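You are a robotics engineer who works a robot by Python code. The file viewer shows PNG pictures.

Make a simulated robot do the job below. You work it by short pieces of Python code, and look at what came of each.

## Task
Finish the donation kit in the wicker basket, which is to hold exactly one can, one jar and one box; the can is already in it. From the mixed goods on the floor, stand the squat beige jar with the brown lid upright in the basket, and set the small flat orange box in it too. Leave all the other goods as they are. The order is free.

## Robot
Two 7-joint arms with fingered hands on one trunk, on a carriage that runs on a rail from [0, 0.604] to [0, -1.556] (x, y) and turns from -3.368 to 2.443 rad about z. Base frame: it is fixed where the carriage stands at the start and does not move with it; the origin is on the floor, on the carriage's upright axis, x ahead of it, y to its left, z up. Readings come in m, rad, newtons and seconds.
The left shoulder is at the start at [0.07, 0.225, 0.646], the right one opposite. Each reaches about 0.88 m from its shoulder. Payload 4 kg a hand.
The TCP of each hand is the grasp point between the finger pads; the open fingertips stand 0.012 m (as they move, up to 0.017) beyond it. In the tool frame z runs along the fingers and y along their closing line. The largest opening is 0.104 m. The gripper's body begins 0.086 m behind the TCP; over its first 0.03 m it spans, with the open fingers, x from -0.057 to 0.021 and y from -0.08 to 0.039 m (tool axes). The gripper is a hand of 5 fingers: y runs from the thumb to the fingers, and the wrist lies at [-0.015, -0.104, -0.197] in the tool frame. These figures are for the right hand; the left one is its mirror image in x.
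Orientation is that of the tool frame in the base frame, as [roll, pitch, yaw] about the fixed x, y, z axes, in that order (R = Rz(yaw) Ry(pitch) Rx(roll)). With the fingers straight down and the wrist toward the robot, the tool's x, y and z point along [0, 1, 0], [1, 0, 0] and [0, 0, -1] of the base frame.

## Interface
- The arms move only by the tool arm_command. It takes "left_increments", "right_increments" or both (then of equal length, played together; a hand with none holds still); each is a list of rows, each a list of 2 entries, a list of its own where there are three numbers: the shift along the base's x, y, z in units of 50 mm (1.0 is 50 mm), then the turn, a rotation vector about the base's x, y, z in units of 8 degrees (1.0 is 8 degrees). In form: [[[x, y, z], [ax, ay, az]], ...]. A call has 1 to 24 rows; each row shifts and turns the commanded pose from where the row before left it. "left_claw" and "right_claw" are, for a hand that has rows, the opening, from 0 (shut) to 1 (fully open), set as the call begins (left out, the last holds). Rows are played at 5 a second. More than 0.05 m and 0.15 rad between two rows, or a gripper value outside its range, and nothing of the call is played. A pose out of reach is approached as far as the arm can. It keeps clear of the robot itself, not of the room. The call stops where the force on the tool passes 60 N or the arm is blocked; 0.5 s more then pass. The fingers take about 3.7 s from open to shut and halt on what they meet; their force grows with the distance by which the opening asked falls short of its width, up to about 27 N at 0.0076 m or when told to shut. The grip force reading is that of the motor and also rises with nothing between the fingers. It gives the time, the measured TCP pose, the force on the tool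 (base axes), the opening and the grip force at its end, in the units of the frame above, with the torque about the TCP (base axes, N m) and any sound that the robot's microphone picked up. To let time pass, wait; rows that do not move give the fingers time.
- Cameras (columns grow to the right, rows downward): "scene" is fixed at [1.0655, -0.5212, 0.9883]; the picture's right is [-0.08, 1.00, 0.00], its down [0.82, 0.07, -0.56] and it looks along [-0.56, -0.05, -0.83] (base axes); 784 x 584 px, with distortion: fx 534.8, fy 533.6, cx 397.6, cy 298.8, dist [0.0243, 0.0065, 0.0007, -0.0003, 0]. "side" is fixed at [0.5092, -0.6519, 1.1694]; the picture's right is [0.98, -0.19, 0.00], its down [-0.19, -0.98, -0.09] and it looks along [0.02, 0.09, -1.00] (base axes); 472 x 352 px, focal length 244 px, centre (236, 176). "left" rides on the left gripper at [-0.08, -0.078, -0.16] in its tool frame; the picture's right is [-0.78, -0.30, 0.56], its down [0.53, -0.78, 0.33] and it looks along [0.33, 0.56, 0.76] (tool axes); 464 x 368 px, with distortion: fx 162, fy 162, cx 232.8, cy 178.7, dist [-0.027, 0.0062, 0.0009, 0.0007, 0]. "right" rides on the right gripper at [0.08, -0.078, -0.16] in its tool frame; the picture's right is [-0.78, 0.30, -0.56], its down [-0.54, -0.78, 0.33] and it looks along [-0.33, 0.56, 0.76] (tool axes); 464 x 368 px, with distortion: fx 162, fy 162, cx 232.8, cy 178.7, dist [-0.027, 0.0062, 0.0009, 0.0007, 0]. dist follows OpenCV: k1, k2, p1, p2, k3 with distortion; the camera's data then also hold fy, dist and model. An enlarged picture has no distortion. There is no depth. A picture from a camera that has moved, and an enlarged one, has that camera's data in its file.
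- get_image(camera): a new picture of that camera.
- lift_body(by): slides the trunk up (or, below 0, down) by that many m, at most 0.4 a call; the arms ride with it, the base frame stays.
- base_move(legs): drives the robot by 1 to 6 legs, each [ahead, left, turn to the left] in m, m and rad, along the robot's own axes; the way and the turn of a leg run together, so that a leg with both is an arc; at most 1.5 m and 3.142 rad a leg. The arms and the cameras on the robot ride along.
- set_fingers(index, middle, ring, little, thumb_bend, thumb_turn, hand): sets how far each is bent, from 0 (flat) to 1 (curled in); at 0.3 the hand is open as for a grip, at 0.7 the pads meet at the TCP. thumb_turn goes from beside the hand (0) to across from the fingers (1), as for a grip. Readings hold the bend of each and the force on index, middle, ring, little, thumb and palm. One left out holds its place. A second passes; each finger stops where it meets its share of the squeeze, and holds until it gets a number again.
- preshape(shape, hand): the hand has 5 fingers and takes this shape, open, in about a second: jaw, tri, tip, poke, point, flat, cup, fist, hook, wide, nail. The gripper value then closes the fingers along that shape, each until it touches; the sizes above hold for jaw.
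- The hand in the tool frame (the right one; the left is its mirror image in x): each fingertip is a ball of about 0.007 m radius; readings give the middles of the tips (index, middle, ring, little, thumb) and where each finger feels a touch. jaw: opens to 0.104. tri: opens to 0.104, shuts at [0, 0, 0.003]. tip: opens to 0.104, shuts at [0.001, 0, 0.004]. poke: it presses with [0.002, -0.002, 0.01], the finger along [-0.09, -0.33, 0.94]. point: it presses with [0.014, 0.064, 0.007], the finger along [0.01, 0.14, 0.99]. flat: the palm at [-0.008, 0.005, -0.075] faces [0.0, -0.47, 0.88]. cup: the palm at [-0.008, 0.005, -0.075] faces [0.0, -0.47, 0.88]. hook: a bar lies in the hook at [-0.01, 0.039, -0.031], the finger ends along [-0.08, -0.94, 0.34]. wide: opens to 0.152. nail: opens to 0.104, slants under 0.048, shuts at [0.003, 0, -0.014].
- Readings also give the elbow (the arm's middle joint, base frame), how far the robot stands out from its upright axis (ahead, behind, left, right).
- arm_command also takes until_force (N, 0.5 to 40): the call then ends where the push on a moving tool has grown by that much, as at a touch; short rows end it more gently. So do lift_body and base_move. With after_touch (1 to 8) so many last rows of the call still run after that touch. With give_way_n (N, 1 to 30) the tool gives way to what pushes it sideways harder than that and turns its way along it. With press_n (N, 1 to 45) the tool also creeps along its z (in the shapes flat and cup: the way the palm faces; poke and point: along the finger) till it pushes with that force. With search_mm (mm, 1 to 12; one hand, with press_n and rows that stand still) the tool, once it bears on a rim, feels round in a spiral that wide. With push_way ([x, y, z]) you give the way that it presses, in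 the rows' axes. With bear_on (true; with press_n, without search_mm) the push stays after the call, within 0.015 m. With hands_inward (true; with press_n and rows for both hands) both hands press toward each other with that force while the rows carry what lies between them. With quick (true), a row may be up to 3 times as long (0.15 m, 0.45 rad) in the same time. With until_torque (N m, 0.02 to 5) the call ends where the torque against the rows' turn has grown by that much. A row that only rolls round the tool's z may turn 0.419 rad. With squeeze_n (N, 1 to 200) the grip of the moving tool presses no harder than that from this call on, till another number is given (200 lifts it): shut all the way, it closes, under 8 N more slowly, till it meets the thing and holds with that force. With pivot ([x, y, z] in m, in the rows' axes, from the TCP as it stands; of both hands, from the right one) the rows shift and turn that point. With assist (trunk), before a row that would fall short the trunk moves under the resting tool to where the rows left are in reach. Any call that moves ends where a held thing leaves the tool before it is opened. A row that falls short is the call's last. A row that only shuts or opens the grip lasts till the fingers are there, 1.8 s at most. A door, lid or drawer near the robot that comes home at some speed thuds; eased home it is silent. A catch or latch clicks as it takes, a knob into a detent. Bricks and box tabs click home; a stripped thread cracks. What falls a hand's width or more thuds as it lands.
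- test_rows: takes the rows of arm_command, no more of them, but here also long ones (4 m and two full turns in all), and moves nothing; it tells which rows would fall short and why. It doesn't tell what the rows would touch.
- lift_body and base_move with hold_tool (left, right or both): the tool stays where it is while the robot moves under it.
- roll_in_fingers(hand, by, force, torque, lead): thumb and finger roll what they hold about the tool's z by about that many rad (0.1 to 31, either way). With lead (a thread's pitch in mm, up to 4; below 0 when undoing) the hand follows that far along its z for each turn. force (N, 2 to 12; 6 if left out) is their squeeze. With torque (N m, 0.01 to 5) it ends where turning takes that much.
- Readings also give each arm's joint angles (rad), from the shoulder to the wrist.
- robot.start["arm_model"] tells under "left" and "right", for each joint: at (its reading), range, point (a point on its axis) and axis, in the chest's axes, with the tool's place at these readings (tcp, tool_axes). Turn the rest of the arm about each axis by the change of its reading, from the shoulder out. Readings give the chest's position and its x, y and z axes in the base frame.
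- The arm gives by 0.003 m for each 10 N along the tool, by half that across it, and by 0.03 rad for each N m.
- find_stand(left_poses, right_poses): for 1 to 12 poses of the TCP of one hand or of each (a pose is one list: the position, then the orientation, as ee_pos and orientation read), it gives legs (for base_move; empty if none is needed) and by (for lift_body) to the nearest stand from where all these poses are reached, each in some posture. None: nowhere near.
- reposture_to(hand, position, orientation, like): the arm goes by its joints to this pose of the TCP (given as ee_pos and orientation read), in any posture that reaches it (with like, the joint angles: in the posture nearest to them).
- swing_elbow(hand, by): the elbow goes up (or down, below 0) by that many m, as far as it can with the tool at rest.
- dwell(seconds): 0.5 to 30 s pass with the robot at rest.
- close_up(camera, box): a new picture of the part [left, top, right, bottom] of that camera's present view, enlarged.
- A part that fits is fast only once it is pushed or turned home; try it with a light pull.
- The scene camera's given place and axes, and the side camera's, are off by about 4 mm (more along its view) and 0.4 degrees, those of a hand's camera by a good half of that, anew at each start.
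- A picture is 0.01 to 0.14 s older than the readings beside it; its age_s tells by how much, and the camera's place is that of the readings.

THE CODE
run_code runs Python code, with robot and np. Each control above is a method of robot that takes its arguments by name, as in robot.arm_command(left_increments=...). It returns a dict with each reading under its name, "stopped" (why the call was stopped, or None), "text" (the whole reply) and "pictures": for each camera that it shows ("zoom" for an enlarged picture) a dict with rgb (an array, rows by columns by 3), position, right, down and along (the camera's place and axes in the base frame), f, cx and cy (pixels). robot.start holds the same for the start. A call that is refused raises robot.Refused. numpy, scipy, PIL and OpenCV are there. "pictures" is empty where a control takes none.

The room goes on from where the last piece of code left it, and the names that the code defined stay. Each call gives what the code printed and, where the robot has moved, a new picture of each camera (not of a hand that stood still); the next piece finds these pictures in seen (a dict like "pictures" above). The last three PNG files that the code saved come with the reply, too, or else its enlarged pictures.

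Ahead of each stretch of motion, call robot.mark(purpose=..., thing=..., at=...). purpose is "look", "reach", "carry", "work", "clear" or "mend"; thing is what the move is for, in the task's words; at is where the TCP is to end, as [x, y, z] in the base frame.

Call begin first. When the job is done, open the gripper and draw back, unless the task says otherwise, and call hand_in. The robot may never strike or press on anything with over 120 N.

Request:
begin()

```text
The code runs in /workdir/runs/start0.
clock: 0.0
left_ee_pos: [0.3751, -0.0732, 0.2794]
left_orientation: [-3.14, 0.001, 1.57]
left_force: [0.0, 0.2, 0.4]
left_wrist_torque: [-0.01, 0.01, -0.02]
left_width: 0.1037
left_gripper_force: 0.1
left_shape: jaw
left_bend: [0.3, 0.3, 0.3, 0.3, 0.3, 0.97]
left_finger forces: [0.1, 0.0, 0.0, 0.0, 0.0, 0.0]
left_fingertips: [[-0.0061, 0.0583, 0.0027], [0.0108, 0.059, 0.0042], [0.0287, 0.0597, -0.0005], [0.0439, 0.0564, -0.0187], [-0.0002, -0.0583, 0.0029]]
left_joint angles: [0.307, 0.01, -1.114, 2.019, -0.311, -1.843, 1.005]
left_elbow: [0.1809, 0.212, 0.3249]
right_ee_pos: [0.3664, -0.3788, 0.2045]
right_orientation: [3.141, 0.001, 1.57]
right_force: [1.0, 0.4, 0.5]
right_wrist_torque: [0.0, 0.0, 0.01]
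right_width: 0.1037
right_gripper_force: 0.1
right_shape: jaw
right_bend: [0.3, 0.3, 0.3, 0.3, 0.3, 0.97]
right_finger forces: [0.0, 0.0, 0.0, 0.0, 0.0, 0.0]
right_fingertips: [[0.0057, 0.0582, 0.0034], [-0.0111, 0.0589, 0.0035], [-0.0289, 0.0596, 0.0002], [-0.0437, 0.0572, -0.0189], [0.0003, -0.0588, 0.0029]]
right_joint angles: [-0.628, 0.902, 0.127, 2.138, 0.494, -0.826, 0.504]
right_elbow: [-0.0398, -0.4927, 0.4672]
trunk travel left (down, up): [-0.141, 0.799]
robot x, y, heading: [0.0029, 0.002, 0.002]
stands out: [0.451, 0.228, 0.824, 1.776]
chest position: [0.0006, -0.0003, 0.6459]
chest axes: [[1.0, 0.0, 0.0], [0.0, 1.0, 0.0], [0.0, 0.0, 1.0]]
at 0 s; pictures: scene, right, left, side
```

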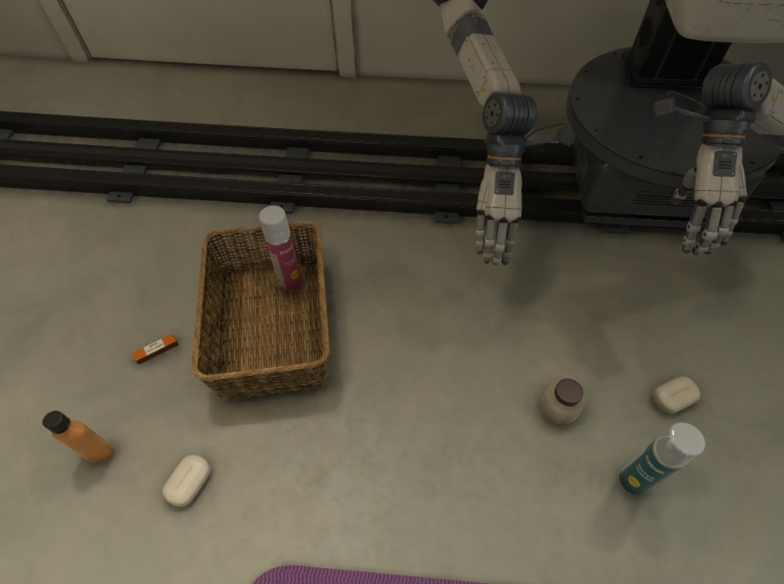

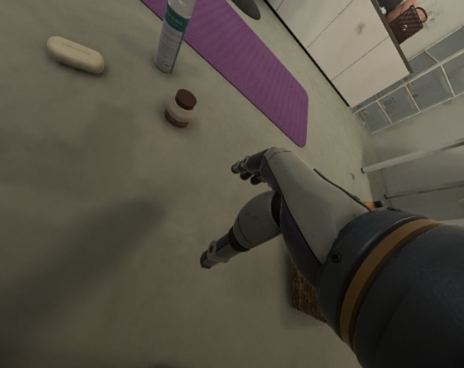

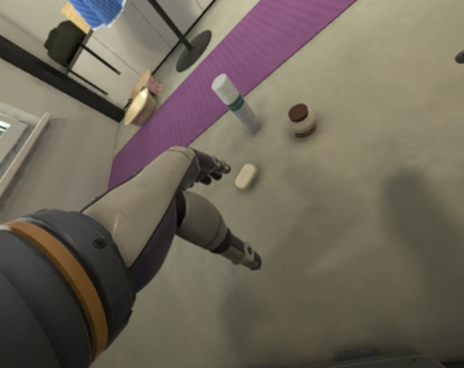

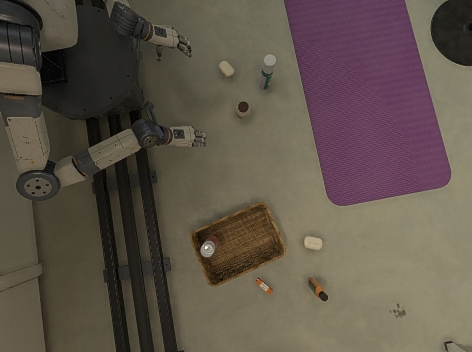

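```python
from PIL import Image
import cv2, json
S=robot.start
for k,v in S.items():
    if k not in('pictures','text'): print(k, v)
for c,p in S['pictures'].items():
    print(c,{k:v for k,v in p.items() if k!='rgb'})
z1=robot.close_up(camera='scene',box=[510,355,620,445])['pictures']['zoom']
z2=robot.close_up(camera='scene',box=[105,305,205,385])['pictures']['zoom']
z3=robot.close_up(camera='scene',box=[150,190,400,420])['pictures']['zoom']
print({k:v for k,v in z1.items() if k!='rgb'}, z1['rgb'].shape)
```

```text
stopped None
clock 0.0
left_ee_pos [0.3751, -0.0732, 0.2794]
left_orientation [-3.14, 0.001, 1.57]
left_force [0.0, 0.2, 0.4]
left_wrist_torque [-0.01, 0.01, -0.02]
left_width 0.1037
left_gripper_force 0.1
left_shape jaw
left_bend [0.3, 0.3, 0.3, 0.3, 0.3, 0.97]
left_finger forces [0.1, 0.0, 0.0, 0.0, 0.0, 0.0]
left_fingertips [[-0.0061, 0.0583, 0.0027], [0.0108, 0.059, 0.0042], [0.0287, 0.0597, -0.0005], [0.0439, 0.0564, -0.0187], [-0.0002, -0.0583, 0.0029]]
left_joint angles [0.307, 0.01, -1.114, 2.019, -0.311, -1.843, 1.005]
left_elbow [0.1809, 0.212, 0.3249]
right_ee_pos [0.3664, -0.3788, 0.2045]
right_orientation [3.141, 0.001, 1.57]
right_force [1.0, 0.4, 0.5]
right_wrist_torque [0.0, 0.0, 0.01]
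right_width 0.1037
right_gripper_force 0.1
right_shape jaw
right_bend [0.3, 0.3, 0.3, 0.3, 0.3, 0.97]
right_finger forces [0.0, 0.0, 0.0, 0.0, 0.0, 0.0]
right_fingertips [[0.0057, 0.0582, 0.0034], [-0.0111, 0.0589, 0.0035], [-0.0289, 0.0596, 0.0002], [-0.0437, 0.0572, -0.0189], [0.0003, -0.0588, 0.0029]]
right_joint angles [-0.628, 0.902, 0.127, 2.138, 0.494, -0.826, 0.504]
right_elbow [-0.0398, -0.4927, 0.4672]
trunk travel left (down, up) [-0.141, 0.799]
robot x, y, heading [0.0029, 0.002, 0.002]
stands out [0.451, 0.228, 0.824, 1.776]
chest position [0.0006, -0.0003, 0.6459]
chest axes [[1.0, 0.0, 0.0], [0.0, 1.0, 0.0], [0.0, 0.0, 1.0]]
arm_model {'left': {'at': [0.30683, 0.01117, -1.11335, 2.01952, -0.3098, -1.84272, 1.00479], 'range': [[-1.15192, 2.96706], [-0.40143, 2.56563], [-2.56563, 2.56563], [0.03491, 2.51327], [-2.86234, 2.86234], [-2.00713, 2.00713], [-3.00197, 3.00197]], 'point': [[0.07, 0.155, 0.0], [0.07, 0.225, 0.0], [0.1008, 0.2261, -0.0972], [0.1812, 0.2108, -0.3216], [0.216, 0.12, -0.2839], [0.2706, -0.0569, -0.1697], [0.3037, -0.0569, -0.2136]], 'axis': [[0.0, -1.0, 0.0], [0.9533, 0.0, 0.302], [-0.302, -0.0111, 0.9532], [-0.8538, -0.4416, -0.2756], [-0.251, 0.8131, -0.5252], [-0.6741, -0.5362, -0.508], [-0.6017, -0.0002, 0.7987]], 'slides': [False, False, False, False, False, False, False], 'tcp': [0.375, -0.0719, -0.3669], 'tool_axes': [[0.0, 1.0, 0.0002], [1.0, 0.0, -0.0001], [-0.0001, 0.0002, -1.0]]}, 'right': {'at': [-0.62884, 0.90286, 0.12706, 2.13873, 0.49445, -0.82554, 0.50492], 'range': [[-1.15192, 2.96706], [-0.40143, 2.56563], [-2.56563, 2.56563], [0.03491, 2.51327], [-2.86234, 2.86234], [-2.00713, 2.00713], [-3.00197, 3.00197]], 'point': [[0.07, -0.155, 0.0], [0.07, -0.225, 0.0], [0.0328, -0.3051, -0.0511], [-0.0367, -0.4935, -0.1803], [0.0608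, -0.4711, -0.21], [0.2614, -0.3936, -0.2437], [0.2945, -0.3936, -0.2876]], 'axis': [[0.0, -1.0, 0.0], [-0.8087, 0.0, 0.5882], [-0.3643, -0.7851, -0.5008], [0.3556, -0.6143, 0.7044], [0.9215, 0.3561, -0.1546], [0.387, -0.8749, 0.2912], [0.6017, 0.0003, -0.7987]], 'slides': [False, False, False, False, False, False, False], 'tcp': [0.3658, -0.3786, -0.4409], 'tool_axes': [[-0.0007, 1.0, -0.0002], [1.0, 0.0007, -0.0001], [-0.0001, -0.0002, -1.0]]}}
scene {'position': array([ 1.0655, -0.5212,  0.9883]), 'right': array([-0.0849,  0.9964,  0.    ]), 'down': array([ 0.8247,  0.0703, -0.5612]), 'along': array([-0.5591, -0.0477, -0.8277]), 'f': 534.8, 'cx': 397.6, 'cy': 298.8, 'fy': 533.6, 'dist': array([ 0.0243,  0.0065,  0.0007, -0.0003,  0.    ]), 'model': 'radial', 'age_s': 0.043}
right {'position': array([ 0.2873, -0.2992,  0.3646]), 'right': array([ 0.2967, -0.7756,  0.5572]), 'down': array([-0.776 , -0.5359, -0.3327]), 'along': array([ 0.5566, -0.3336, -0.7608]), 'f': 162.0, 'cx': 232.8, 'cy': 178.7, 'fy': 162.0, 'dist': array([-0.027 ,  0.0062,  0.0009,  0.0007,  0.    ]), 'model': 'radial', 'age_s': 0.036}
left {'position': array([ 0.2977, -0.1501,  0.4377]), 'right': array([-0.2963, -0.7757, -0.5573]), 'down': array([-0.7766,  0.5354, -0.3321]), 'along': array([ 0.556 ,  0.3344, -0.761 ]), 'f': 162.0, 'cx': 232.8, 'cy': 178.7, 'fy': 162.0, 'dist': array([-0.027 ,  0.0062,  0.0009,  0.0007,  0.    ]), 'model': 'radial', 'age_s': 0.025}
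side {'position': array([ 0.5092, -0.6519,  1.1694]), 'right': array([ 0.9822, -0.1881,  0.    ]), 'down': array([-0.1873, -0.9782, -0.0901]), 'along': array([ 0.0169,  0.0885, -0.9959]), 'f': 244.3, 'cx': 236.0, 'cy': 176.0, 'age_s': 0.054}
{'position': array([ 1.0655, -0.5212,  0.9883]), 'right': array([-0.0849,  0.9964,  0.    ]), 'down': array([ 0.8247,  0.0703, -0.5612]), 'along': array([-0.5591, -0.0477, -0.8277]), 'f': 3474.1, 'cx': -691.3, 'cy': -363.7, 'age_s': 0.043} (585, 784, 3)
at 0 s; pictures: 002_zoom.png, 003_zoom.png, 004_zoom.png
```

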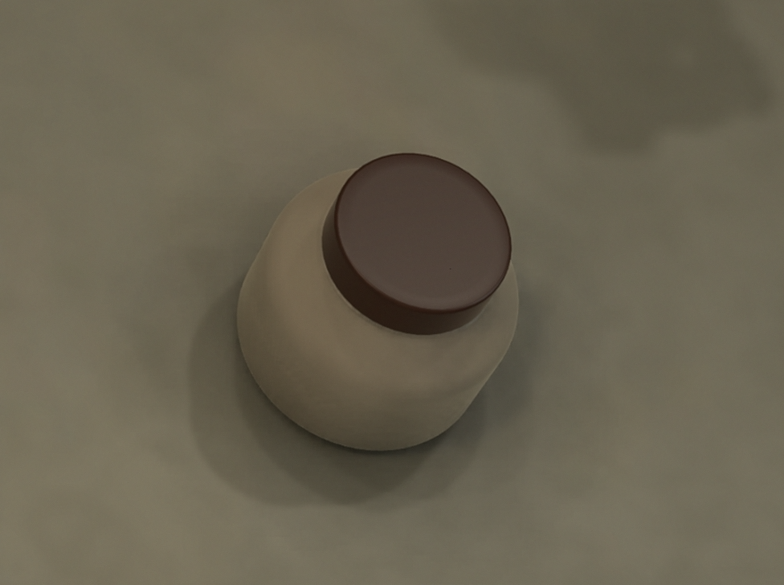

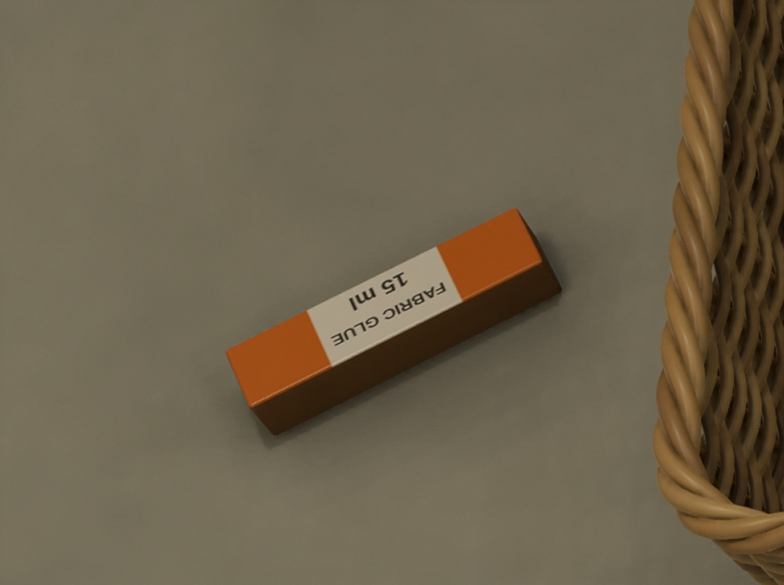

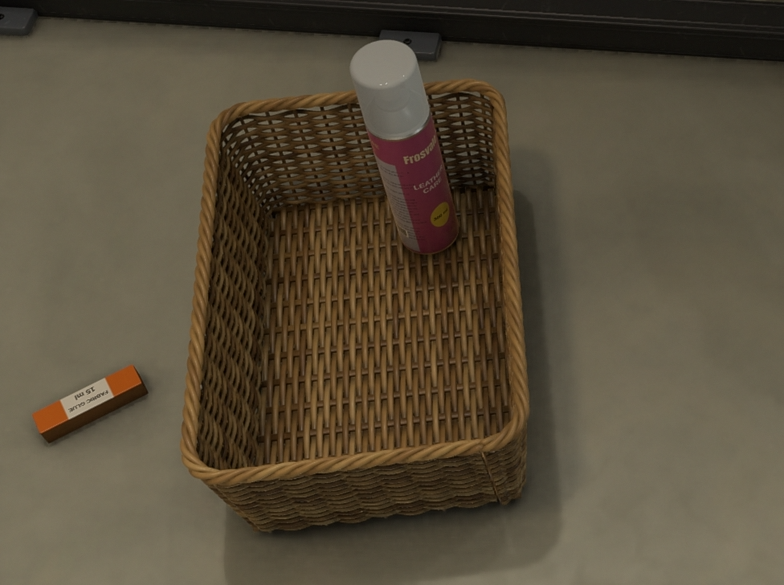

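```python
z4=robot.close_up(camera='side',box=[210,85,280,135])['pictures']['zoom']
z5=robot.close_up(camera='side',box=[230,260,300,310])['pictures']['zoom']
z6=robot.close_up(camera='side',box=[170,190,310,300])['pictures']['zoom']
for z in (z2,z3,z4,z5,z6): print({k:v for k,v in z.items() if k in('f','cx','cy')}, z['rgb'].shape)
```

```text
{'f': 3912.9, 'cx': 2154.9, 'cy': -44.5} (585, 784, 3)
{'f': 1358.2, 'cx': 701.5, 'cy': 276.6} (585, 784, 3)
{'f': 1647.1, 'cx': 175.3, 'cy': 621.0} (352, 472, 3)
{'f': 1647.1, 'cx': 40.5, 'cy': -559.0} (352, 472, 3)
{'f': 781.7, 'cx': 223.2, 'cy': -44.8} (352, 472, 3)
at 0 s; pictures: 005_zoom.png, 006_zoom.png, 007_zoom.png
```

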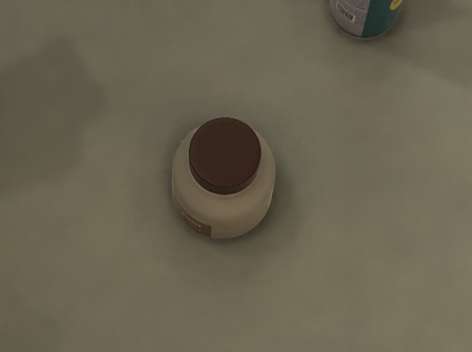

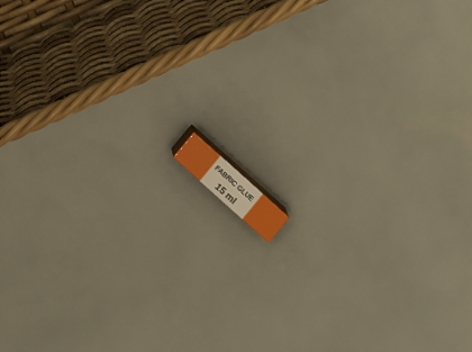

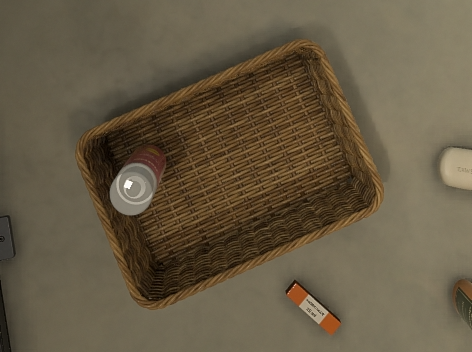

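```python
np.set_printoptions(precision=4,suppress=True)
def ray(p,u,v):
    fx=p['f']; fy=p.get('fy',fx)
    if 'dist' in p:
        K=np.array([[fx,0,p['cx']],[0,fy,p['cy']],[0,0,1]])
        x,y=cv2.undistortPoints(np.array([[[u,v]]],float),K,np.array(p['dist'],float))[0,0]
    else: x=(u-p['cx'])/fx; y=(v-p['cy'])/fy
    d=np.array(p['along'])+x*np.array(p['right'])+y*np.array(p['down'])
    return np.array(p['position']),d/np.linalg.norm(d)
def onz(p,u,v,z):
    o,d=ray(p,u,v); return o+d*(z-o[2])/d[2]
def tri(*obs):
    A=np.zeros((3,3));b=np.zeros(3);rs=[]
    for p,u,v in obs:
        o,d=ray(p,u,v);M=np.eye(3)-np.outer(d,d);A+=M;b+=M@o;rs.append((o,M))
    X=np.linalg.solve(A,b);return X,[round(float(np.linalg.norm(M@(X-o))),4) for o,M in rs]
def proj(p,X):
    X=np.atleast_2d(X)-p['position']
    c=np.stack([X@p['right'],X@p['down'],X@p['along']],1)
    fx=p['f']; fy=p.get('fy',fx)
    K=np.array([[fx,0,p['cx']],[0,fy,p['cy']],[0,0,1]])
    uv,_=cv2.projectPoints(c,np.zeros(3),np.zeros(3),K,np.array(p.get('dist',np.zeros(5)),float))
    return uv[:,0]
print('jar lid top',tri((z1,423.5,232),(z4,225,151.5)))
# box top corners
for a,b in [((517,208),(173,155)),((542,261),(194,134)),((250,406),(289,218)),((226,352),(269,241))]:
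    print('box',tri((z2,*a),(z5,*b)))
print('box bottom',onz(z2,562,291,0),onz(z2,274,435,0), onz(z5,191,124,0))
# basket rim corners
for a,b in [((218,117),(143,303)),((495,90),(83,143)),((514,435),(311,45)),((195,470),(379,203))]:
    print('rim',tri((z3,*a),(z6,*b)))
print('can top',tri((z3,383,63),(z6,130,194)))
```

```text
jar lid top (array([ 0.6226, -0.2397,  0.0677]), [0.0015, 0.0015])
box (array([ 0.5259, -1.0491, -0.0028]), [0.0001, 0.0001])
box (array([ 0.5425, -1.0374, -0.0033]), [0.0008, 0.0008])
box (array([ 0.5957, -1.1047, -0.0033]), [0.0004, 0.0004])
box (array([ 0.5793, -1.1174, -0.0033]), [0.0001, 0.0001])
box bottom [ 0.5534 -1.0259  0.    ] [ 0.6055 -1.0923  0.    ] [ 0.542  -1.0303  0.    ]
rim (array([ 0.3385, -0.9932,  0.1039]), [0.0046, 0.0046])
rim (array([ 0.2966, -0.7669,  0.1127]), [0.0021, 0.0021])
rim (array([ 0.6204, -0.6977,  0.1065]), [0.0018, 0.0018])
rim (array([ 0.6678, -0.9195,  0.1074]), [0.001, 0.001])
can top (array([ 0.3618, -0.8284,  0.2104]), [0.0004, 0.0004])
at 0 s; pictures: none, as the robot has not moved
```

```python
z7=robot.close_up(camera='right',box=[140,78,220,140])['pictures']['zoom']
z8=robot.close_up(camera='left',box=[262,88,342,150])['pictures']['zoom']
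z9=robot.close_up(camera='scene',box=[440,180,560,280])['pictures']['zoom']
```

```text
at 0 s; pictures: 008_zoom.png, 009_zoom.png, 010_zoom.png
```

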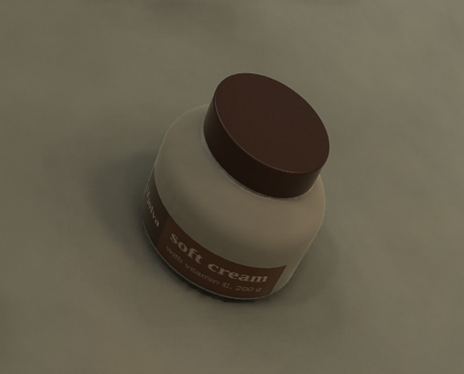

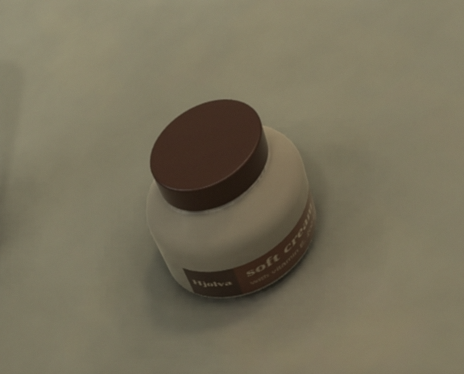

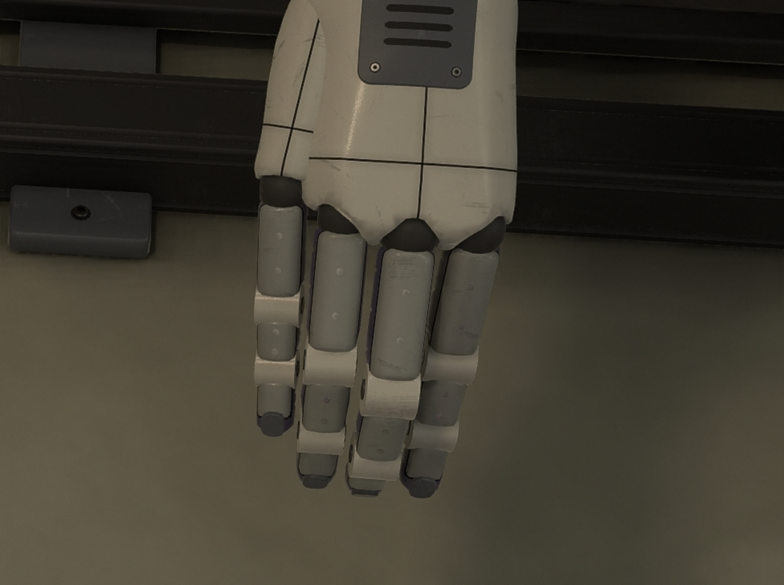

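```python
from scipy.spatial.transform import Rotation as Rot
from scipy.optimize import least_squares
print(tri((z7,272,123),(z8,206,145)))
print(tri((z7,272,123),(z8,206,145),(z1,423.5,232)))
print(tri((z7,272,123),(z8,206,145),(z1,423.5,232),(z4,225,151.5)))
def circ(c,r,z,n=120):
    a=np.linspace(0,2*np.pi,n);return np.stack([c[0]+r*np.cos(a),c[1]+r*np.sin(a),np.full(n,z)],1)
def draw(p,curves,col=(0,255,0)):
    im=np.ascontiguousarray(p['rgb']).copy()
    for c in curves:
        uv=proj(p,c); cv2.polylines(im,[np.round(uv*16).astype(np.int32)],False,col,1,cv2.LINE_AA,4)
    return im
ims=[]
H=0.078
for p,uv in ((z7,(272,123)),(z8,(206,145)),(z1,(423.5,232)),(z4,(225,151.5))):
    c=onz(p,*uv,H);print(c)
    im=draw(p,[circ(c,0.0255,H),circ(c,0.0255,H-0.016),circ(c,0.039,0.003),circ(c,0.039,0.045)])
    ims.append(cv2.resize(im,(700,540)))
Image.fromarray(np.vstack([np.hstack(ims[:2]),np.hstack(ims[2:])])).save('fit.png')
R0=Rot.from_euler('xyz',S['right_orientation']).as_matrix()
tips=np.array(S['right_ee_pos'])+np.array(S['right_fingertips'])@R0.T
print(proj(z9,tips))
```

```text
(array([ 0.6235, -0.2372,  0.0734]), [0.0014, 0.0014])
(array([ 0.6244, -0.238 ,  0.0723]), [0.0018, 0.0014, 0.0015])
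(array([ 0.6239, -0.239 ,  0.0716]), [0.0025, 0.0025, 0.0003, 0.0038])
[ 0.6163 -0.2379  0.078 ]
[ 0.6212 -0.2368  0.078 ]
[ 0.6271 -0.2413  0.078 ]
[ 0.6216 -0.2451  0.078 ]
[[423.9432 456.9746]
 [371.3338 455.3203]
 [317.1247 446.8188]
 [278.4585 399.8092]
 [399.0698 187.5016]]
at 0 s; pictures: fit.png
```

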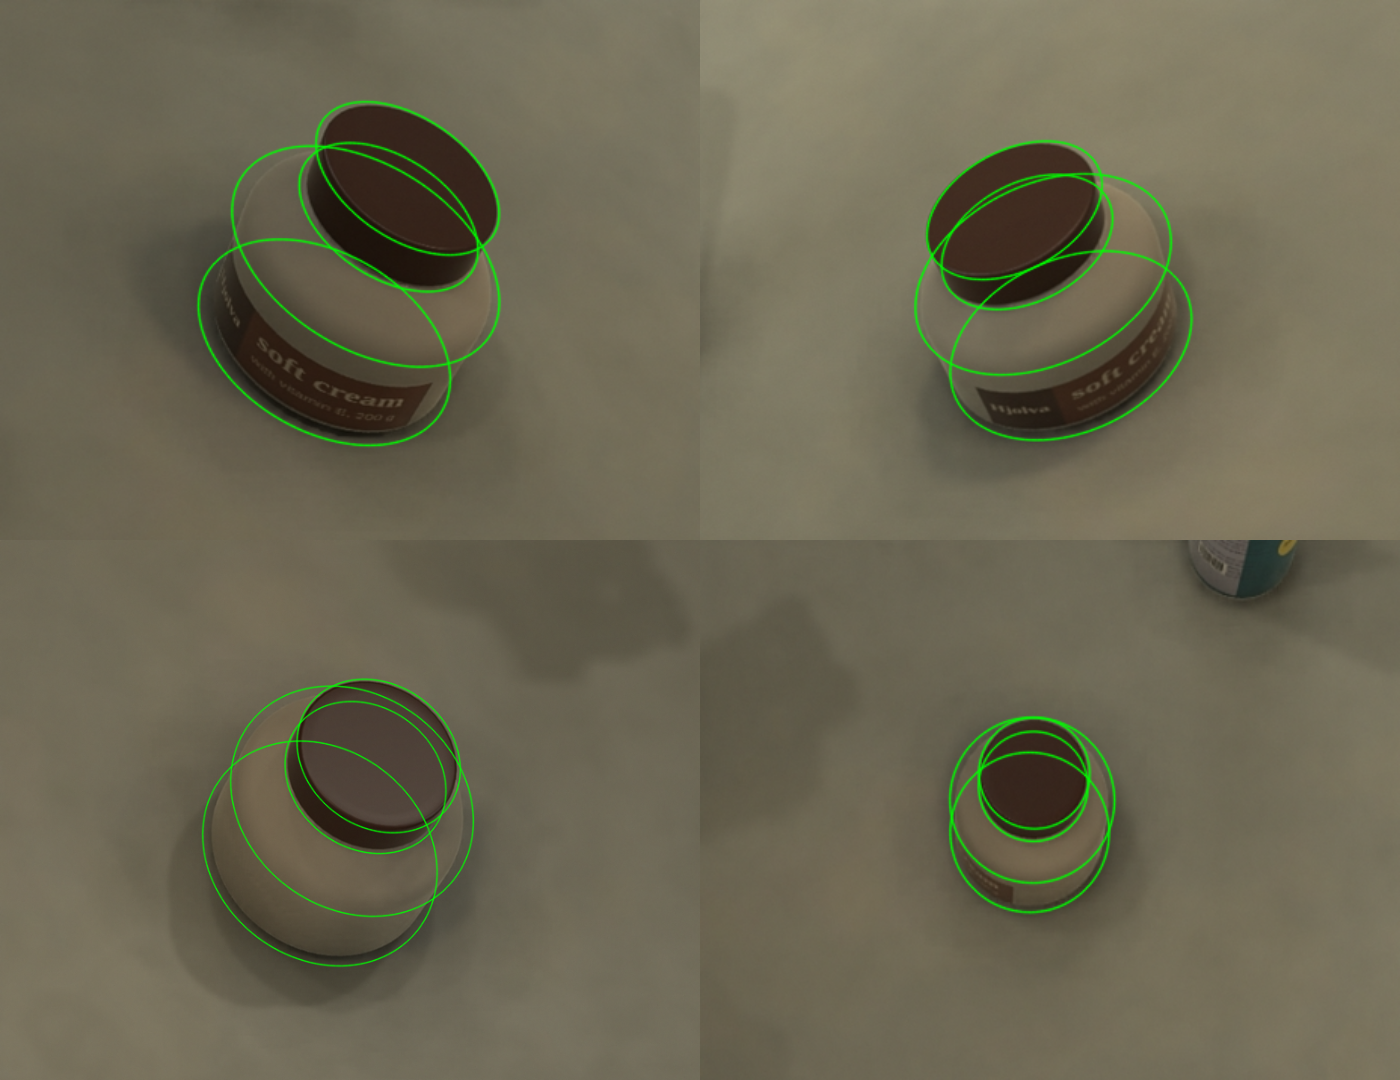

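```python
def adj(p,d):
    q=dict(p);R=Rot.from_rotvec(d[3:]).as_matrix()
    q['position']=p['position']+d[:3]
    for k in('right','down','along'): q[k]=R@p[k]
    return q
def boxpts(b):
    x,y,a,L,W,Hh=b;e=np.array([np.cos(a),np.sin(a),0]);n=np.array([-np.sin(a),np.cos(a),0]);c=np.array([x,y,0])
    return {(i,j,k):c+i*e*L/2+j*n*W/2+np.array([0,0,k*Hh]) for i in(-1,1) for j in(-1,1) for k in(0,1)}
def res(x):
    ds,dd,dr,dl=x[:6],x[6:12],x[12:18],x[18:24];J=x[24:27];B=boxpts(x[27:33]);r=[]
    sg=np.array([.004,.004,.005,.006,.006,.006])
    r+=list(ds/sg)+list(dd/sg)+list(dr/sg/.55)+list(dl/sg/.55)
    def o(p,d,X,uv,s=1.5): r.extend((proj(adj(p,d),X)[0]-uv)/s)
    o(z1,ds,J,(423.5,232));o(z4,dd,J,(225,151.5));o(z7,dr,J,(272,123));o(z8,dl,J,(206,145))
    r.append((J[2]-0.0755)/0.0015)
    for k,a,b in [((-1,-1,1),(517,208),(173,155)),((-1,1,1),(542,261),(194,134)),((1,1,1),(250,406),(289,218)),((1,-1,1),(226,352),(269,241))]:
        o(z2,ds,B[k],a);o(z5,dd,B[k],b)
    o(z2,ds,B[(-1,1,0)],(562,291));o(z2,ds,B[(1,1,0)],(274,435));o(z5,dd,B[(-1,1,0)],(191,124))
    return np.array(r)
x0=np.r_[np.zeros(24),0.623,-0.238,0.075,0.567,-1.07,-0.9,0.085,0.02,0.02]
sol=least_squares(res,x0,x_scale=0.005);x=sol.x;print(sol.cost,x[:24].reshape(4,6),x[24:27],x[27:],np.degrees(x[29]))
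DS,DD,DR=x[:6],x[6:12],x[12:18];JAR=x[24:27];BOX=x[27:33]
a3,a6=adj(z3,DS),adj(z6,DD)
for a,b in [((218,117),(143,303)),((495,90),(83,143)),((514,435),(311,45)),((195,470),(379,203))]:
    print('rim',tri((a3,*a),(a6,*b)))
print('can top',tri((a3,383,63),(a6,130,194)))
def rect(c,a,L,W,z):
    e=np.array([np.cos(a),np.sin(a)]);n=np.array([-e[1],e[0]])
    return np.array([[*(np.array(c)+i*e*L/2+j*n*W/2),z] for i,j in((1,1),(1,-1),(-1,-1),(-1,1),(1,1))])
BC=np.array([0.483,-0.838]);BA=np.radians(12.3)
CAN=tri((a3,383,63),(a6,130,194))[0]
cur=[rect(BC,BA,0.352,0.243,0.128),rect(BC,BA,0.31,0.20,0.008),circ(CAN,0.025,CAN[2]),circ(CAN,0.026,0.008)]
Image.fromarray(np.hstack([draw(a3,cur),cv2.resize(draw(a6,cur),(784,585))])).save('fit.png')
```

```text
2.8780592482128875 [[-0.0008  0.0004  0.0007 -0.      0.0034 -0.004 ]
 [ 0.0003  0.0016  0.0009  0.0032 -0.0013  0.0043]
 [ 0.0007 -0.0004  0.0011 -0.0001 -0.0009 -0.0004]
 [-0.0005 -0.0003 -0.0006 -0.0001  0.0007 -0.0003]] [ 0.6219 -0.2376  0.0754] [ 0.5636 -1.0643 -0.9057  0.0847  0.0205  0.0173] -51.89510048296914
rim (array([ 0.3442, -0.983 ,  0.1209]), [0.0041, 0.0041])
rim (array([ 0.3014, -0.7609,  0.1269]), [0.0026, 0.0026])
rim (array([ 0.6212, -0.6926,  0.1196]), [0.0009, 0.0009])
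rim (array([ 0.6684, -0.9106,  0.1232]), [0.0003, 0.0003])
can top (array([ 0.3659, -0.8217,  0.2232]), [0.0001, 0.0001])
at 0 s; pictures: fit.png
```

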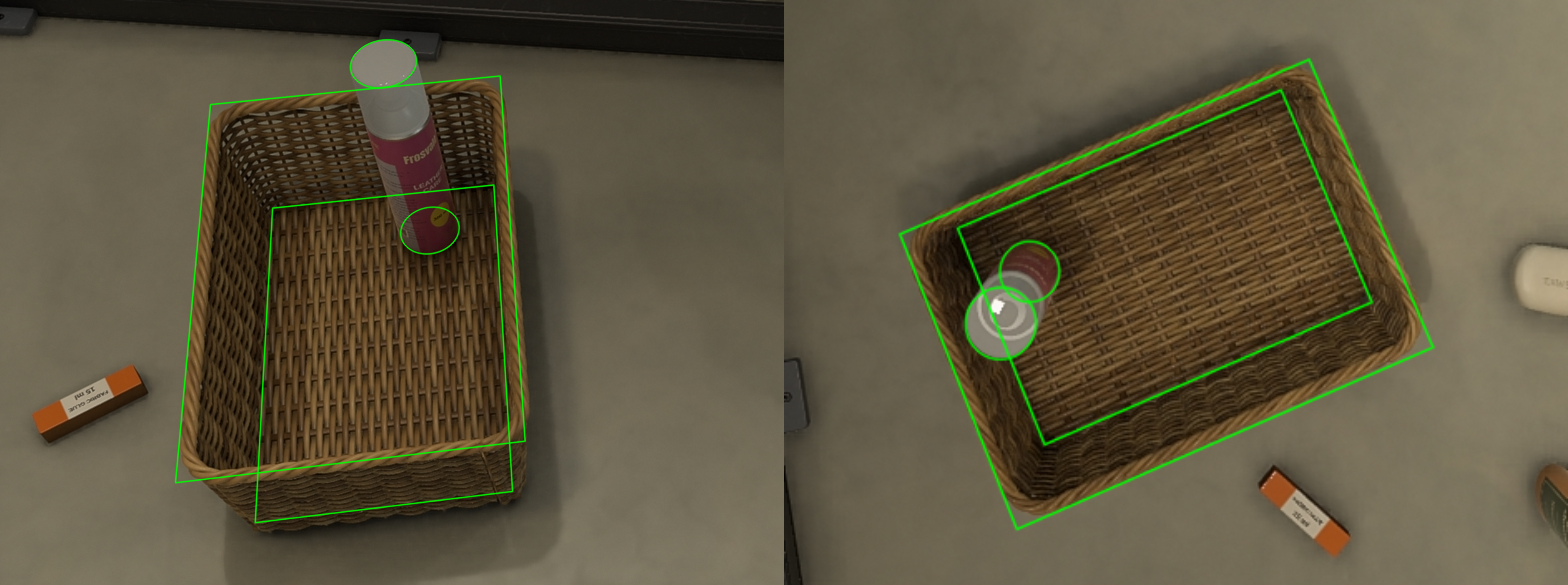

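```python
BC=np.array([0.484,-0.838]);U=np.array([np.cos(BA),np.sin(BA)]);V=np.array([-U[1],U[0]])
def uv2xy(u,v): return BC+u*U+v*V
RD=np.array([[0,1,0],[1,0,0],[0,0,-1.]]).T
def RY(deg): return Rot.from_euler('z',deg,degrees=True).as_matrix()@RD
def seg(a,b,r,n=4): return [[*(np.array(a)+(np.array(b)-np.array(a))*t),r] for t in np.linspace(0,1,n)]
def hand(w):
    s=w/0.104;P=[]
    for xk,xt,dz in((0.013,0.006,0),(-0.008,-0.011,0),(-0.029,-0.028,-0.004),(-0.048,-0.043,-0.02)):
        m=(xk,0.025,-0.077);p=((xk+xt)/2,0.04+0.016*s,-0.036-0.009*s+dz/2);d=(xt,0.027+0.037*s,-0.01-0.01*s+dz);t=(xt,0.007+0.052*s,0.004+dz)
        P+=seg(m,p,0.011)+seg(p,d,0.01,3)+seg(d,t,0.008,3)+seg(m,(xk*0.8-0.003,-0.04,-0.115),0.016)
    P+=seg((0,-0.035,-0.1),(0,-0.03-0.02*s,-0.045),0.017)+seg((0,-0.03-0.02*s,-0.045),(0,-0.008-0.052*s,0.003),0.009)
    P+=seg((-0.015,-0.055,-0.135),(-0.015,-0.09,-0.18),0.032)+[[-0.015,-0.104,-0.197,0.047]]
    P+=[[0.08,-0.078,-0.16,0.024]]+seg((0.01,-0.075,-0.16),(0.08,-0.085,-0.175),0.012)
    return np.array(P)
def clear(p,R,w,jar=None,extra=None):
    Hn=hand(w)
    if extra is not None: Hn=np.vstack([Hn,extra])
    X=p+Hn[:,:3]@R.T;r=Hn[:,3];u=(X[:,:2]-BC)@U;v=(X[:,:2]-BC)@V;z=X[:,2];zc=np.clip(z,0,0.128)/0.128
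    du=np.abs(u)-(0.161+0.01*zc);dv=np.abs(v)-(0.106+0.009*zc)
    sd=np.hypot(np.maximum(du,0),np.maximum(dv,0))+np.minimum(np.maximum(du,dv),0)
    wall=(np.hypot(sd,np.maximum(z-0.122,0))-0.006-r).min()
    def cyl(c,rr,h): return (np.hypot(np.maximum(np.hypot(*(X[:,:2]-c[:2]).T)-rr,0),np.maximum(z-h,0))-r).min()
    out=[wall,cyl(CAN,0.026,0.224)]
    if jar is not None: out.append(min(cyl(jar,0.037,0.062),cyl(jar,0.025,0.084)))
    return np.array(out)
jarS=np.array([[-0.004,0,0,0.037]]);boxS=np.array(seg((-0.04,0,0),(0.028,0,0),0.012))
from scipy.optimize import differential_evolution
def obj(x,pr=False):
    J=uv2xy(x[0],x[1]);Bx=uv2xy(x[3],x[4])
    c1=clear(np.r_[J,0.038],RY(x[2]),0.098,None,jarS);c2=clear(np.r_[Bx,0.022],RY(x[5]),0.042,J,boxS)
    if pr: print(x,J,Bx,c1,c2)
    return -min(c1[0],c1[1]-0.012,c2[0],c2[1]-0.012,c2[2])
for b in ([(-.05,.1),(-.06,.06),(-30,70),(-.08,.12),(-.06,.06),(-30,70)],[(.04,.1),(0,.06),(0,50),(-.08,.12),(-.06,.06),(0,70)],[(-.05,.04),(-.06,.06),(0,60),(.04,.12),(-.06,.06),(0,60)]):
    o=differential_evolution(obj,b,seed=1,maxiter=40,popsize=12,polish=False);obj(o.x,True)
sc=adj(S['pictures']['scene'],DS)
print('spray',onz(sc,636,480,0),'soap',onz(sc,676,396,0.015),'soap2',onz(sc,187,481,0.015),'bottle',onz(sc,99,452,0))
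```

```text
[  0.0782   0.0365 -26.6645  -0.0353  -0.0175  65.459 ] [ 0.5526 -0.7857] [ 0.4533 -0.8626] [0.0194 0.039 ] [0.0186 0.0305 0.0196]
[ 0.0601  0.0387 36.2916 -0.0398 -0.0219 61.1388] [ 0.5345 -0.7873] [ 0.4498 -0.8678] [0.0169 0.0287] [0.0166 0.0295 0.0173]
[-0.0466 -0.0257 59.8679  0.0671 -0.0157 19.7465] [ 0.4439 -0.8731] [ 0.5529 -0.839 ] [0.0224 0.0343] [0.0305 0.0422 0.0225]
spray [ 0.7521 -0.1139  0.    ] soap [ 0.5865 -0.0151  0.015 ] soap2 [ 0.8235 -0.9157  0.015 ] bottle [ 0.7798 -1.0994  0.    ]
at 0 s; pictures: none, as the robot has not moved
```

```python
obj(np.array([-0.035,-0.025,58,0.078,-0.008,25]),True)
obj(np.array([-0.03,-0.024,56,0.083,-0.0,20]),True)
def pose(p,yaw): return [*map(float,p),*map(float,Rot.from_matrix(RY(yaw)).as_euler('xyz'))]
r=robot.find_stand(right_poses=[pose([0.455,-0.87,0.038],58),pose([0.5636,-1.0643,0.012],38),pose([0.562,-0.829,0.02],25)]);print(r['text'])
def rowsfor(p0,y0,wps):
    rows=[]
    for p,y in wps:
        rows.append([list(map(float,(np.array(p)-p0)/0.05)),[0,0,float((y-y0)/8)]]);p0=np.array(p);y0=y
    return rows
def tobody(p,y,yb,h):
    return Rot.from_euler('z',-h).apply(np.array(p)-[0,yb,0]),y-np.degrees(h)
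for h,yb in((0.42,-0.69),(0.35,-0.70)):
    w=[tobody([0.622,-0.238,0.12],38,0,h),tobody([0.622,-0.238,0.03],38,0,h),tobody([0.622,-0.238,0.1],38,0,h)]
    w+=[tobody(p,y,yb,h) for p,y in(([0.49,-0.87,0.21],57),([0.457,-0.868,0.16],57),([0.457,-0.868,0.038],57),([0.457,-0.868,0.18],57),([0.5636,-1.0643,0.16],38),([0.5636,-1.0643,0.012],38),([0.5636,-1.0643,0.18],38),([0.562,-0.829,0.18],22),([0.562,-0.829,0.02],22))]
    print(robot.test_rows(right_increments=rowsfor(np.array(S['right_ee_pos']),0,w))['text'])
print('wall',onz(sc,350,77,0))
```

```text
[-0.035 -0.025 58.     0.078 -0.008 25.   ] [ 0.4551 -0.8699] [ 0.5619 -0.8292] [0.0229 0.0246] [0.0163 0.047  0.0227]
[-0.03  -0.024 56.     0.083 -0.    20.   ] [ 0.4598 -0.8678] [ 0.5651 -0.8203] [0.0236 0.0179] [0.0145 0.044  0.0239]
legs: [[0.0002, -0.7501, 0.0], [0.0, 0.0, 0.262]]
by: -0.1
every row is in reach
right fingertips at the last pose, as now bent (base frame): [[0.514, -0.352, 0.017], [0.514, -0.369, 0.016], [0.514, -0.386, 0.02], [0.511, -0.401, 0.039], [0.397, -0.354, 0.018]]
every row is in reach
right fingertips at the last pose, as now bent (base frame): [[0.541, -0.306, 0.017], [0.542, -0.323, 0.016], [0.543, -0.34, 0.02], [0.542, -0.355, 0.039], [0.424, -0.316, 0.018]]
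wall [-0.4314 -0.7906 -0.    ]
at 0 s; pictures: scene, side
```

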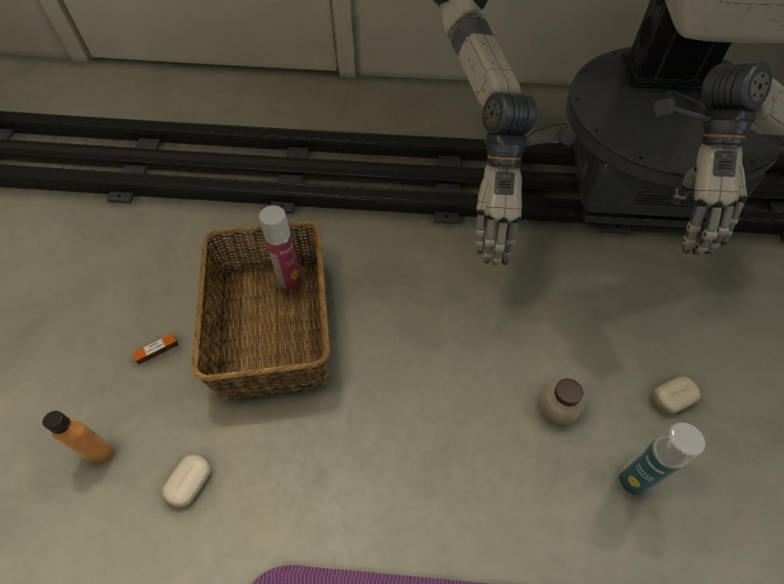

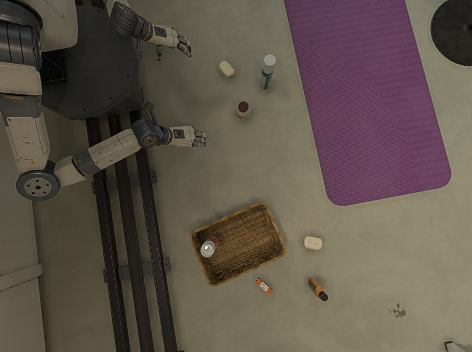

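```python
def curpose(r): return np.array(r['right_ee_pos']),Rot.from_euler('xyz',r['right_orientation']).as_matrix()
def yawof(R): return np.degrees(np.arctan2(R[1,1],R[0,1]))
def bez(P,n=200):
    P=np.array(P,float);t=np.linspace(0,1,n)[:,None,None];Q=np.repeat(P[None],n,0)
    while Q.shape[1]>1: Q=Q[:,:-1]*(1-t)+Q[:,1:]*t
    return Q[:,0]
def path(C,R0,R1,n,rot=(0,1)):
    s=np.r_[0,np.cumsum(np.linalg.norm(np.diff(C,axis=0),axis=1))];s/=s[-1]
    v=np.minimum(1,np.minimum(np.arange(1,n+1),np.arange(n,0,-1))/min(3.,(n+1)/2));f=np.r_[0,np.cumsum(v)]/v.sum()
    P=np.stack([np.interp(f,s,C[:,i]) for i in range(3)],1)
    g=np.clip((f-rot[0])/(rot[1]-rot[0]),0,1);rv=Rot.from_matrix(R1@R0.T).as_rotvec()
    rows=[[((P[i+1]-P[i])/0.05).tolist(),(np.degrees(rv*(g[i+1]-g[i]))/8).tolist()] for i in range(n)]
    return rows,P,[Rot.from_rotvec(rv*k).as_matrix()@R0 for k in g]
def show(r):
    for k in r:
        if k in('stopped','clock','robot x, y, heading','chest position','left_ee_pos') or k.startswith('right_') or 'sound' in k: print(k,r[k])
Rj=RY(35);G=np.r_[JAR[:2],0.03]+0.004*Rj[:,0]
robot.mark(purpose='reach',thing='squat beige jar with the brown lid',at=G.tolist())
r=robot.base_move(legs=[[0,0,0.35]]);show(r)
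p,R=curpose(r);A=np.r_[G[:2],0.115]
rows,P,Rs=path(bez([p,A+[-0.02,0,0.06],A]),R,Rj,8)
t=robot.test_rows(right_increments=rows)['text'];print(t)
exp=A+np.array(r['right_fingertips'])@Rj.T;got=np.array(json.loads(t.split('(base frame):')[1].strip().split('\n')[0]));print(exp)
if np.abs(exp-got).max()<0.006 and r['stopped'] is None:
    r=robot.arm_command(right_increments=rows,right_claw=1.0);show(r)
```

```text
stopped None
clock 1.3
left_ee_pos [0.3767, 0.0607, 0.2786]
right_ee_pos [0.4728, -0.2328, 0.2044]
right_orientation [-3.139, 0.001, 1.917]
right_force [-0.4, -0.4, 0.4]
right_wrist_torque [0.01, 0.01, 0.0]
right_width 0.1037
right_gripper_force 0.2
right_shape jaw
right_bend [0.3, 0.3, 0.3, 0.3, 0.3, 0.97]
right_finger forces [0.1, 0.0, 0.0, 0.0, 0.0, 0.0]
right_fingertips [[0.0057, 0.0582, 0.0034], [-0.0111, 0.0589, 0.0035], [-0.0289, 0.0596, 0.0002], [-0.0437, 0.0572, -0.0189], [0.0003, -0.0588, 0.0029]]
right_joint angles [-0.627, 0.904, 0.126, 2.14, 0.494, -0.829, 0.506]
right_elbow [0.1326, -0.4747, 0.4645]
robot x, y, heading [0.0005, 0.0009, 0.341]
chest position [0.0006, -0.0002, 0.6459]
every row is in reach
right fingertips at the last pose, as now bent (base frame): [[0.663, -0.196, 0.112], [0.674, -0.209, 0.111], [0.684, -0.223, 0.115], [0.69, -0.237, 0.134], [0.571, -0.268, 0.113]]
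[[ 0.664  -0.1963  0.1116]
 [ 0.6742 -0.2097  0.1115]
 [ 0.685  -0.2239  0.1148]
 [ 0.6915 -0.2374  0.1339]
 [ 0.5713 -0.2678  0.1121]]
stopped None
clock 3.4
left_ee_pos [0.3768, 0.0607, 0.2787]
right_ee_pos [0.6195, -0.2343, 0.1155]
right_orientation [-3.14, 0.002, 2.182]
right_force [-0.1, 0.4, -0.3]
right_wrist_torque [0.03, -0.04, 0.0]
right_width 0.1037
right_gripper_force 0.1
right_shape jaw
right_bend [0.3, 0.3, 0.3, 0.3, 0.3, 0.97]
right_finger forces [0.1, 0.1, 0.0, 0.0, 0.0, 0.0]
right_fingertips [[0.0057, 0.0582, 0.0034], [-0.0111, 0.0589, 0.0035], [-0.0289, 0.0596, 0.0002], [-0.0437, 0.0572, -0.0189], [0.0003, -0.0588, 0.0029]]
right_joint angles [0.101, 0.908, -0.422, 1.384, 1.101, -0.59, -0.267]
right_elbow [0.2695, -0.4238, 0.4327]
robot x, y, heading [0.0005, 0.0009, 0.341]
chest position [0.0006, -0.0003, 0.6459]
at 3 s; pictures: scene, right, left, side
```

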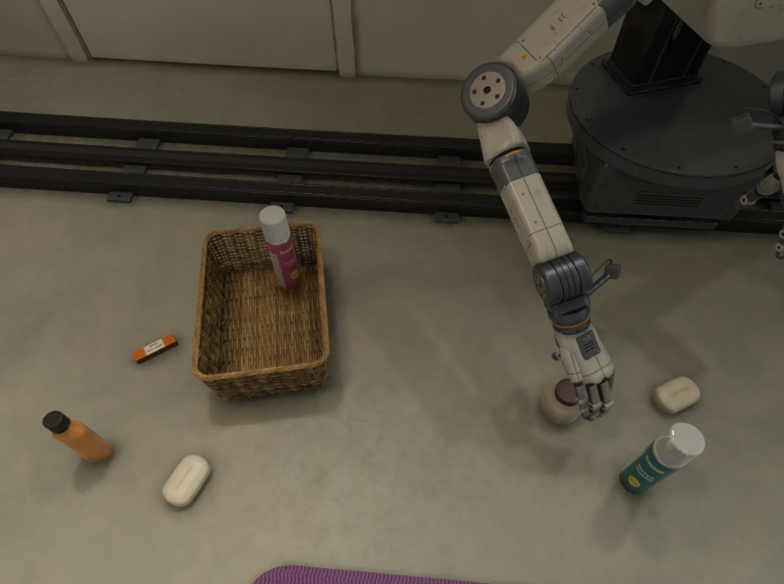

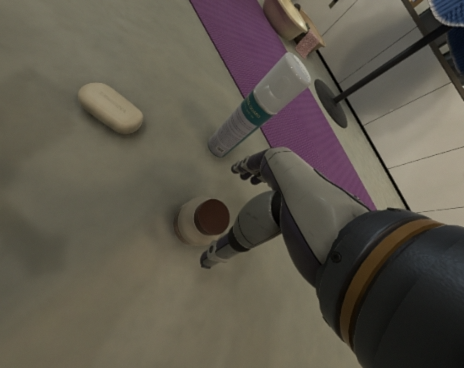

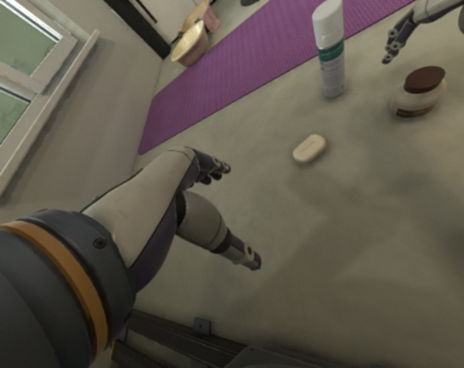

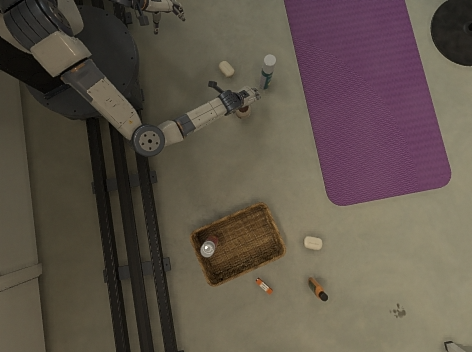

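```python
z=robot.close_up(camera='right',box=[140,160,280,280])['pictures']['zoom']
Image.fromarray(cv2.resize(draw(z,[circ(JAR,0.0245,0.0754),circ(JAR,0.037,0.003),circ(JAR,0.037,0.042)]),None,fx=2,fy=2)).save('fit.png')
```

```text
at 3 s; pictures: fit.png
```

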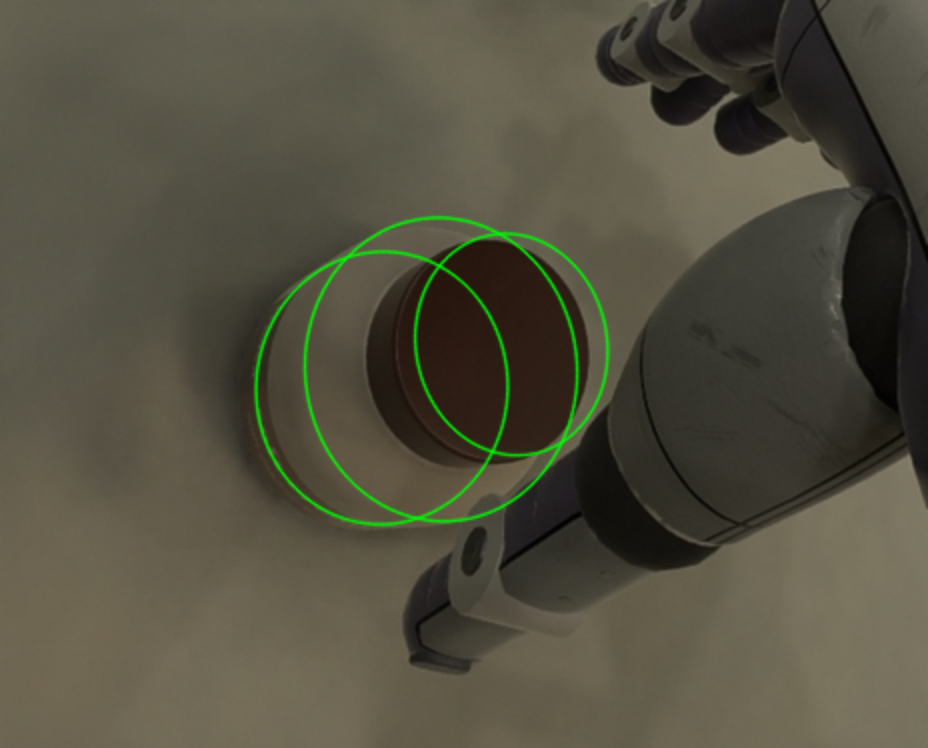

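```python
c=onz(z,246,175.5,0.0745);print(c,tri((z,246,175.5),(z7,272,123),(z8,206,145)))
JC=0.75*c[:2]+0.25*JAR[:2]
G=np.r_[JC,0.032]+0.004*Rj[:,0];print(G)
robot.mark(purpose='reach',thing='squat beige jar with the brown lid',at=G.tolist())
p,R=curpose(r);rows,_,_=path(bez([p,np.r_[G[:2],0.09],G]),R,Rj,6)
r=robot.arm_command(right_increments=rows,until_force=6);show(r)
if r['stopped'] is None:
    r=robot.arm_command(right_increments=[[[0,0,0],[0,0,0]]],right_claw=0.0,squeeze_n=18);print(r['text'])
```

```text
[ 0.6157 -0.2371  0.0745] (array([ 0.6151, -0.2368,  0.0802]), [0.0022, 0.0016, 0.0032])
[ 0.615  -0.2339  0.032 ]
stopped None
clock 7.2
left_ee_pos [0.3767, 0.0607, 0.2786]
right_ee_pos [0.6153, -0.2338, 0.0329]
right_orientation [-3.14, 0.002, 2.182]
right_force [-0.3, -0.3, 0.0]
right_wrist_torque [0.0, 0.04, -0.01]
right_width 0.1037
right_gripper_force 0.0
right_shape jaw
right_bend [0.3, 0.3, 0.3, 0.3, 0.3, 0.97]
right_finger forces [0.0, 0.0, 0.1, 0.1, 0.0, 0.0]
right_fingertips [[0.0057, 0.0582, 0.0034], [-0.0111, 0.0589, 0.0035], [-0.0289, 0.0596, 0.0002], [-0.0437, 0.0572, -0.0189], [0.0003, -0.0588, 0.0029]]
right_joint angles [0.162, 0.749, -0.483, 1.089, 1.253, -0.464, -0.571]
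right_elbow [0.2723, -0.3828, 0.3969]
robot x, y, heading [0.0005, 0.0009, 0.341]
chest position [0.0006, -0.0003, 0.6459]
clock: 9.4
left_ee_pos: [0.3767, 0.0608, 0.2786]
left_orientation: [-3.141, 0.0, 1.916]
left_force: [0.1, -0.2, -0.1]
left_mean force: [0.06, -0.03, -0.04]
left_wrist_torque: [-0.01, 0.01, 0.0]
left_width: 0.1037
left_gripper_force: 0.0
left_shape: jaw
left_bend: [0.3, 0.3, 0.3, 0.3, 0.3, 0.97]
left_finger forces: [0.1, 0.1, 0.1, 0.0, 0.0, 0.1]
left_fingertips: [[-0.0061, 0.0583, 0.0027], [0.0108, 0.059, 0.0042], [0.0287, 0.0597, -0.0005], [0.0439, 0.0564, -0.0187], [-0.0002, -0.0583, 0.0029]]
left_joint angles: [0.307, 0.01, -1.114, 2.019, -0.311, -1.843, 1.005]
left_elbow: [0.1011, 0.2613, 0.3254]
right_ee_pos: [0.6152, -0.2339, 0.033]
right_orientation: [-3.14, 0.002, 2.182]
right_force: [0.5, -0.9, 0.8]
right_mean force: [-0.08, -0.22, 0.11]
right_wrist_torque: [0.03, 0.01, 0.01]
right_width: 0.0608
right_gripper_force: 17.7
right_shape: jaw
right_bend: [0.46, 0.44, 0.48, 0.5, 0.48, 0.99]
right_finger forces: [8.3, 5.6, 2.4, 0.0, 16.6, 0.0]
right_fingertips: [[0.0054, 0.0382, 0.0046], [-0.0123, 0.0405, 0.004], [-0.0281, 0.0369, 0.0006], [-0.0427, 0.0351, -0.012], [0.0016, -0.0381, 0.0035]]
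right_touch: [[0.004, 0.0343, 0.0038], [-0.0108, 0.0359, 0.0043], [-0.0248, 0.0318, 0.0016], -, [0.0005, -0.0323, 0.0032]]
right_joint angles: [0.162, 0.75, -0.483, 1.089, 1.251, -0.466, -0.569]
right_elbow: [0.2723, -0.3828, 0.3969]
right joints allow a turn about the tool's z of: [0.0, -0.873]
trunk travel left (down, up): [-0.141, 0.799]
robot x, y, heading: [0.0005, 0.0009, 0.341]
stands out: [0.572, 0.72, 0.818, 1.714]
chest position: [0.0006, -0.0003, 0.6458]
chest axes: [[0.9409, 0.3387, 0.0], [-0.3387, 0.9409, 0.0], [0.0, 0.0, 1.0]]
at 9 s; pictures: scene, right, side
```

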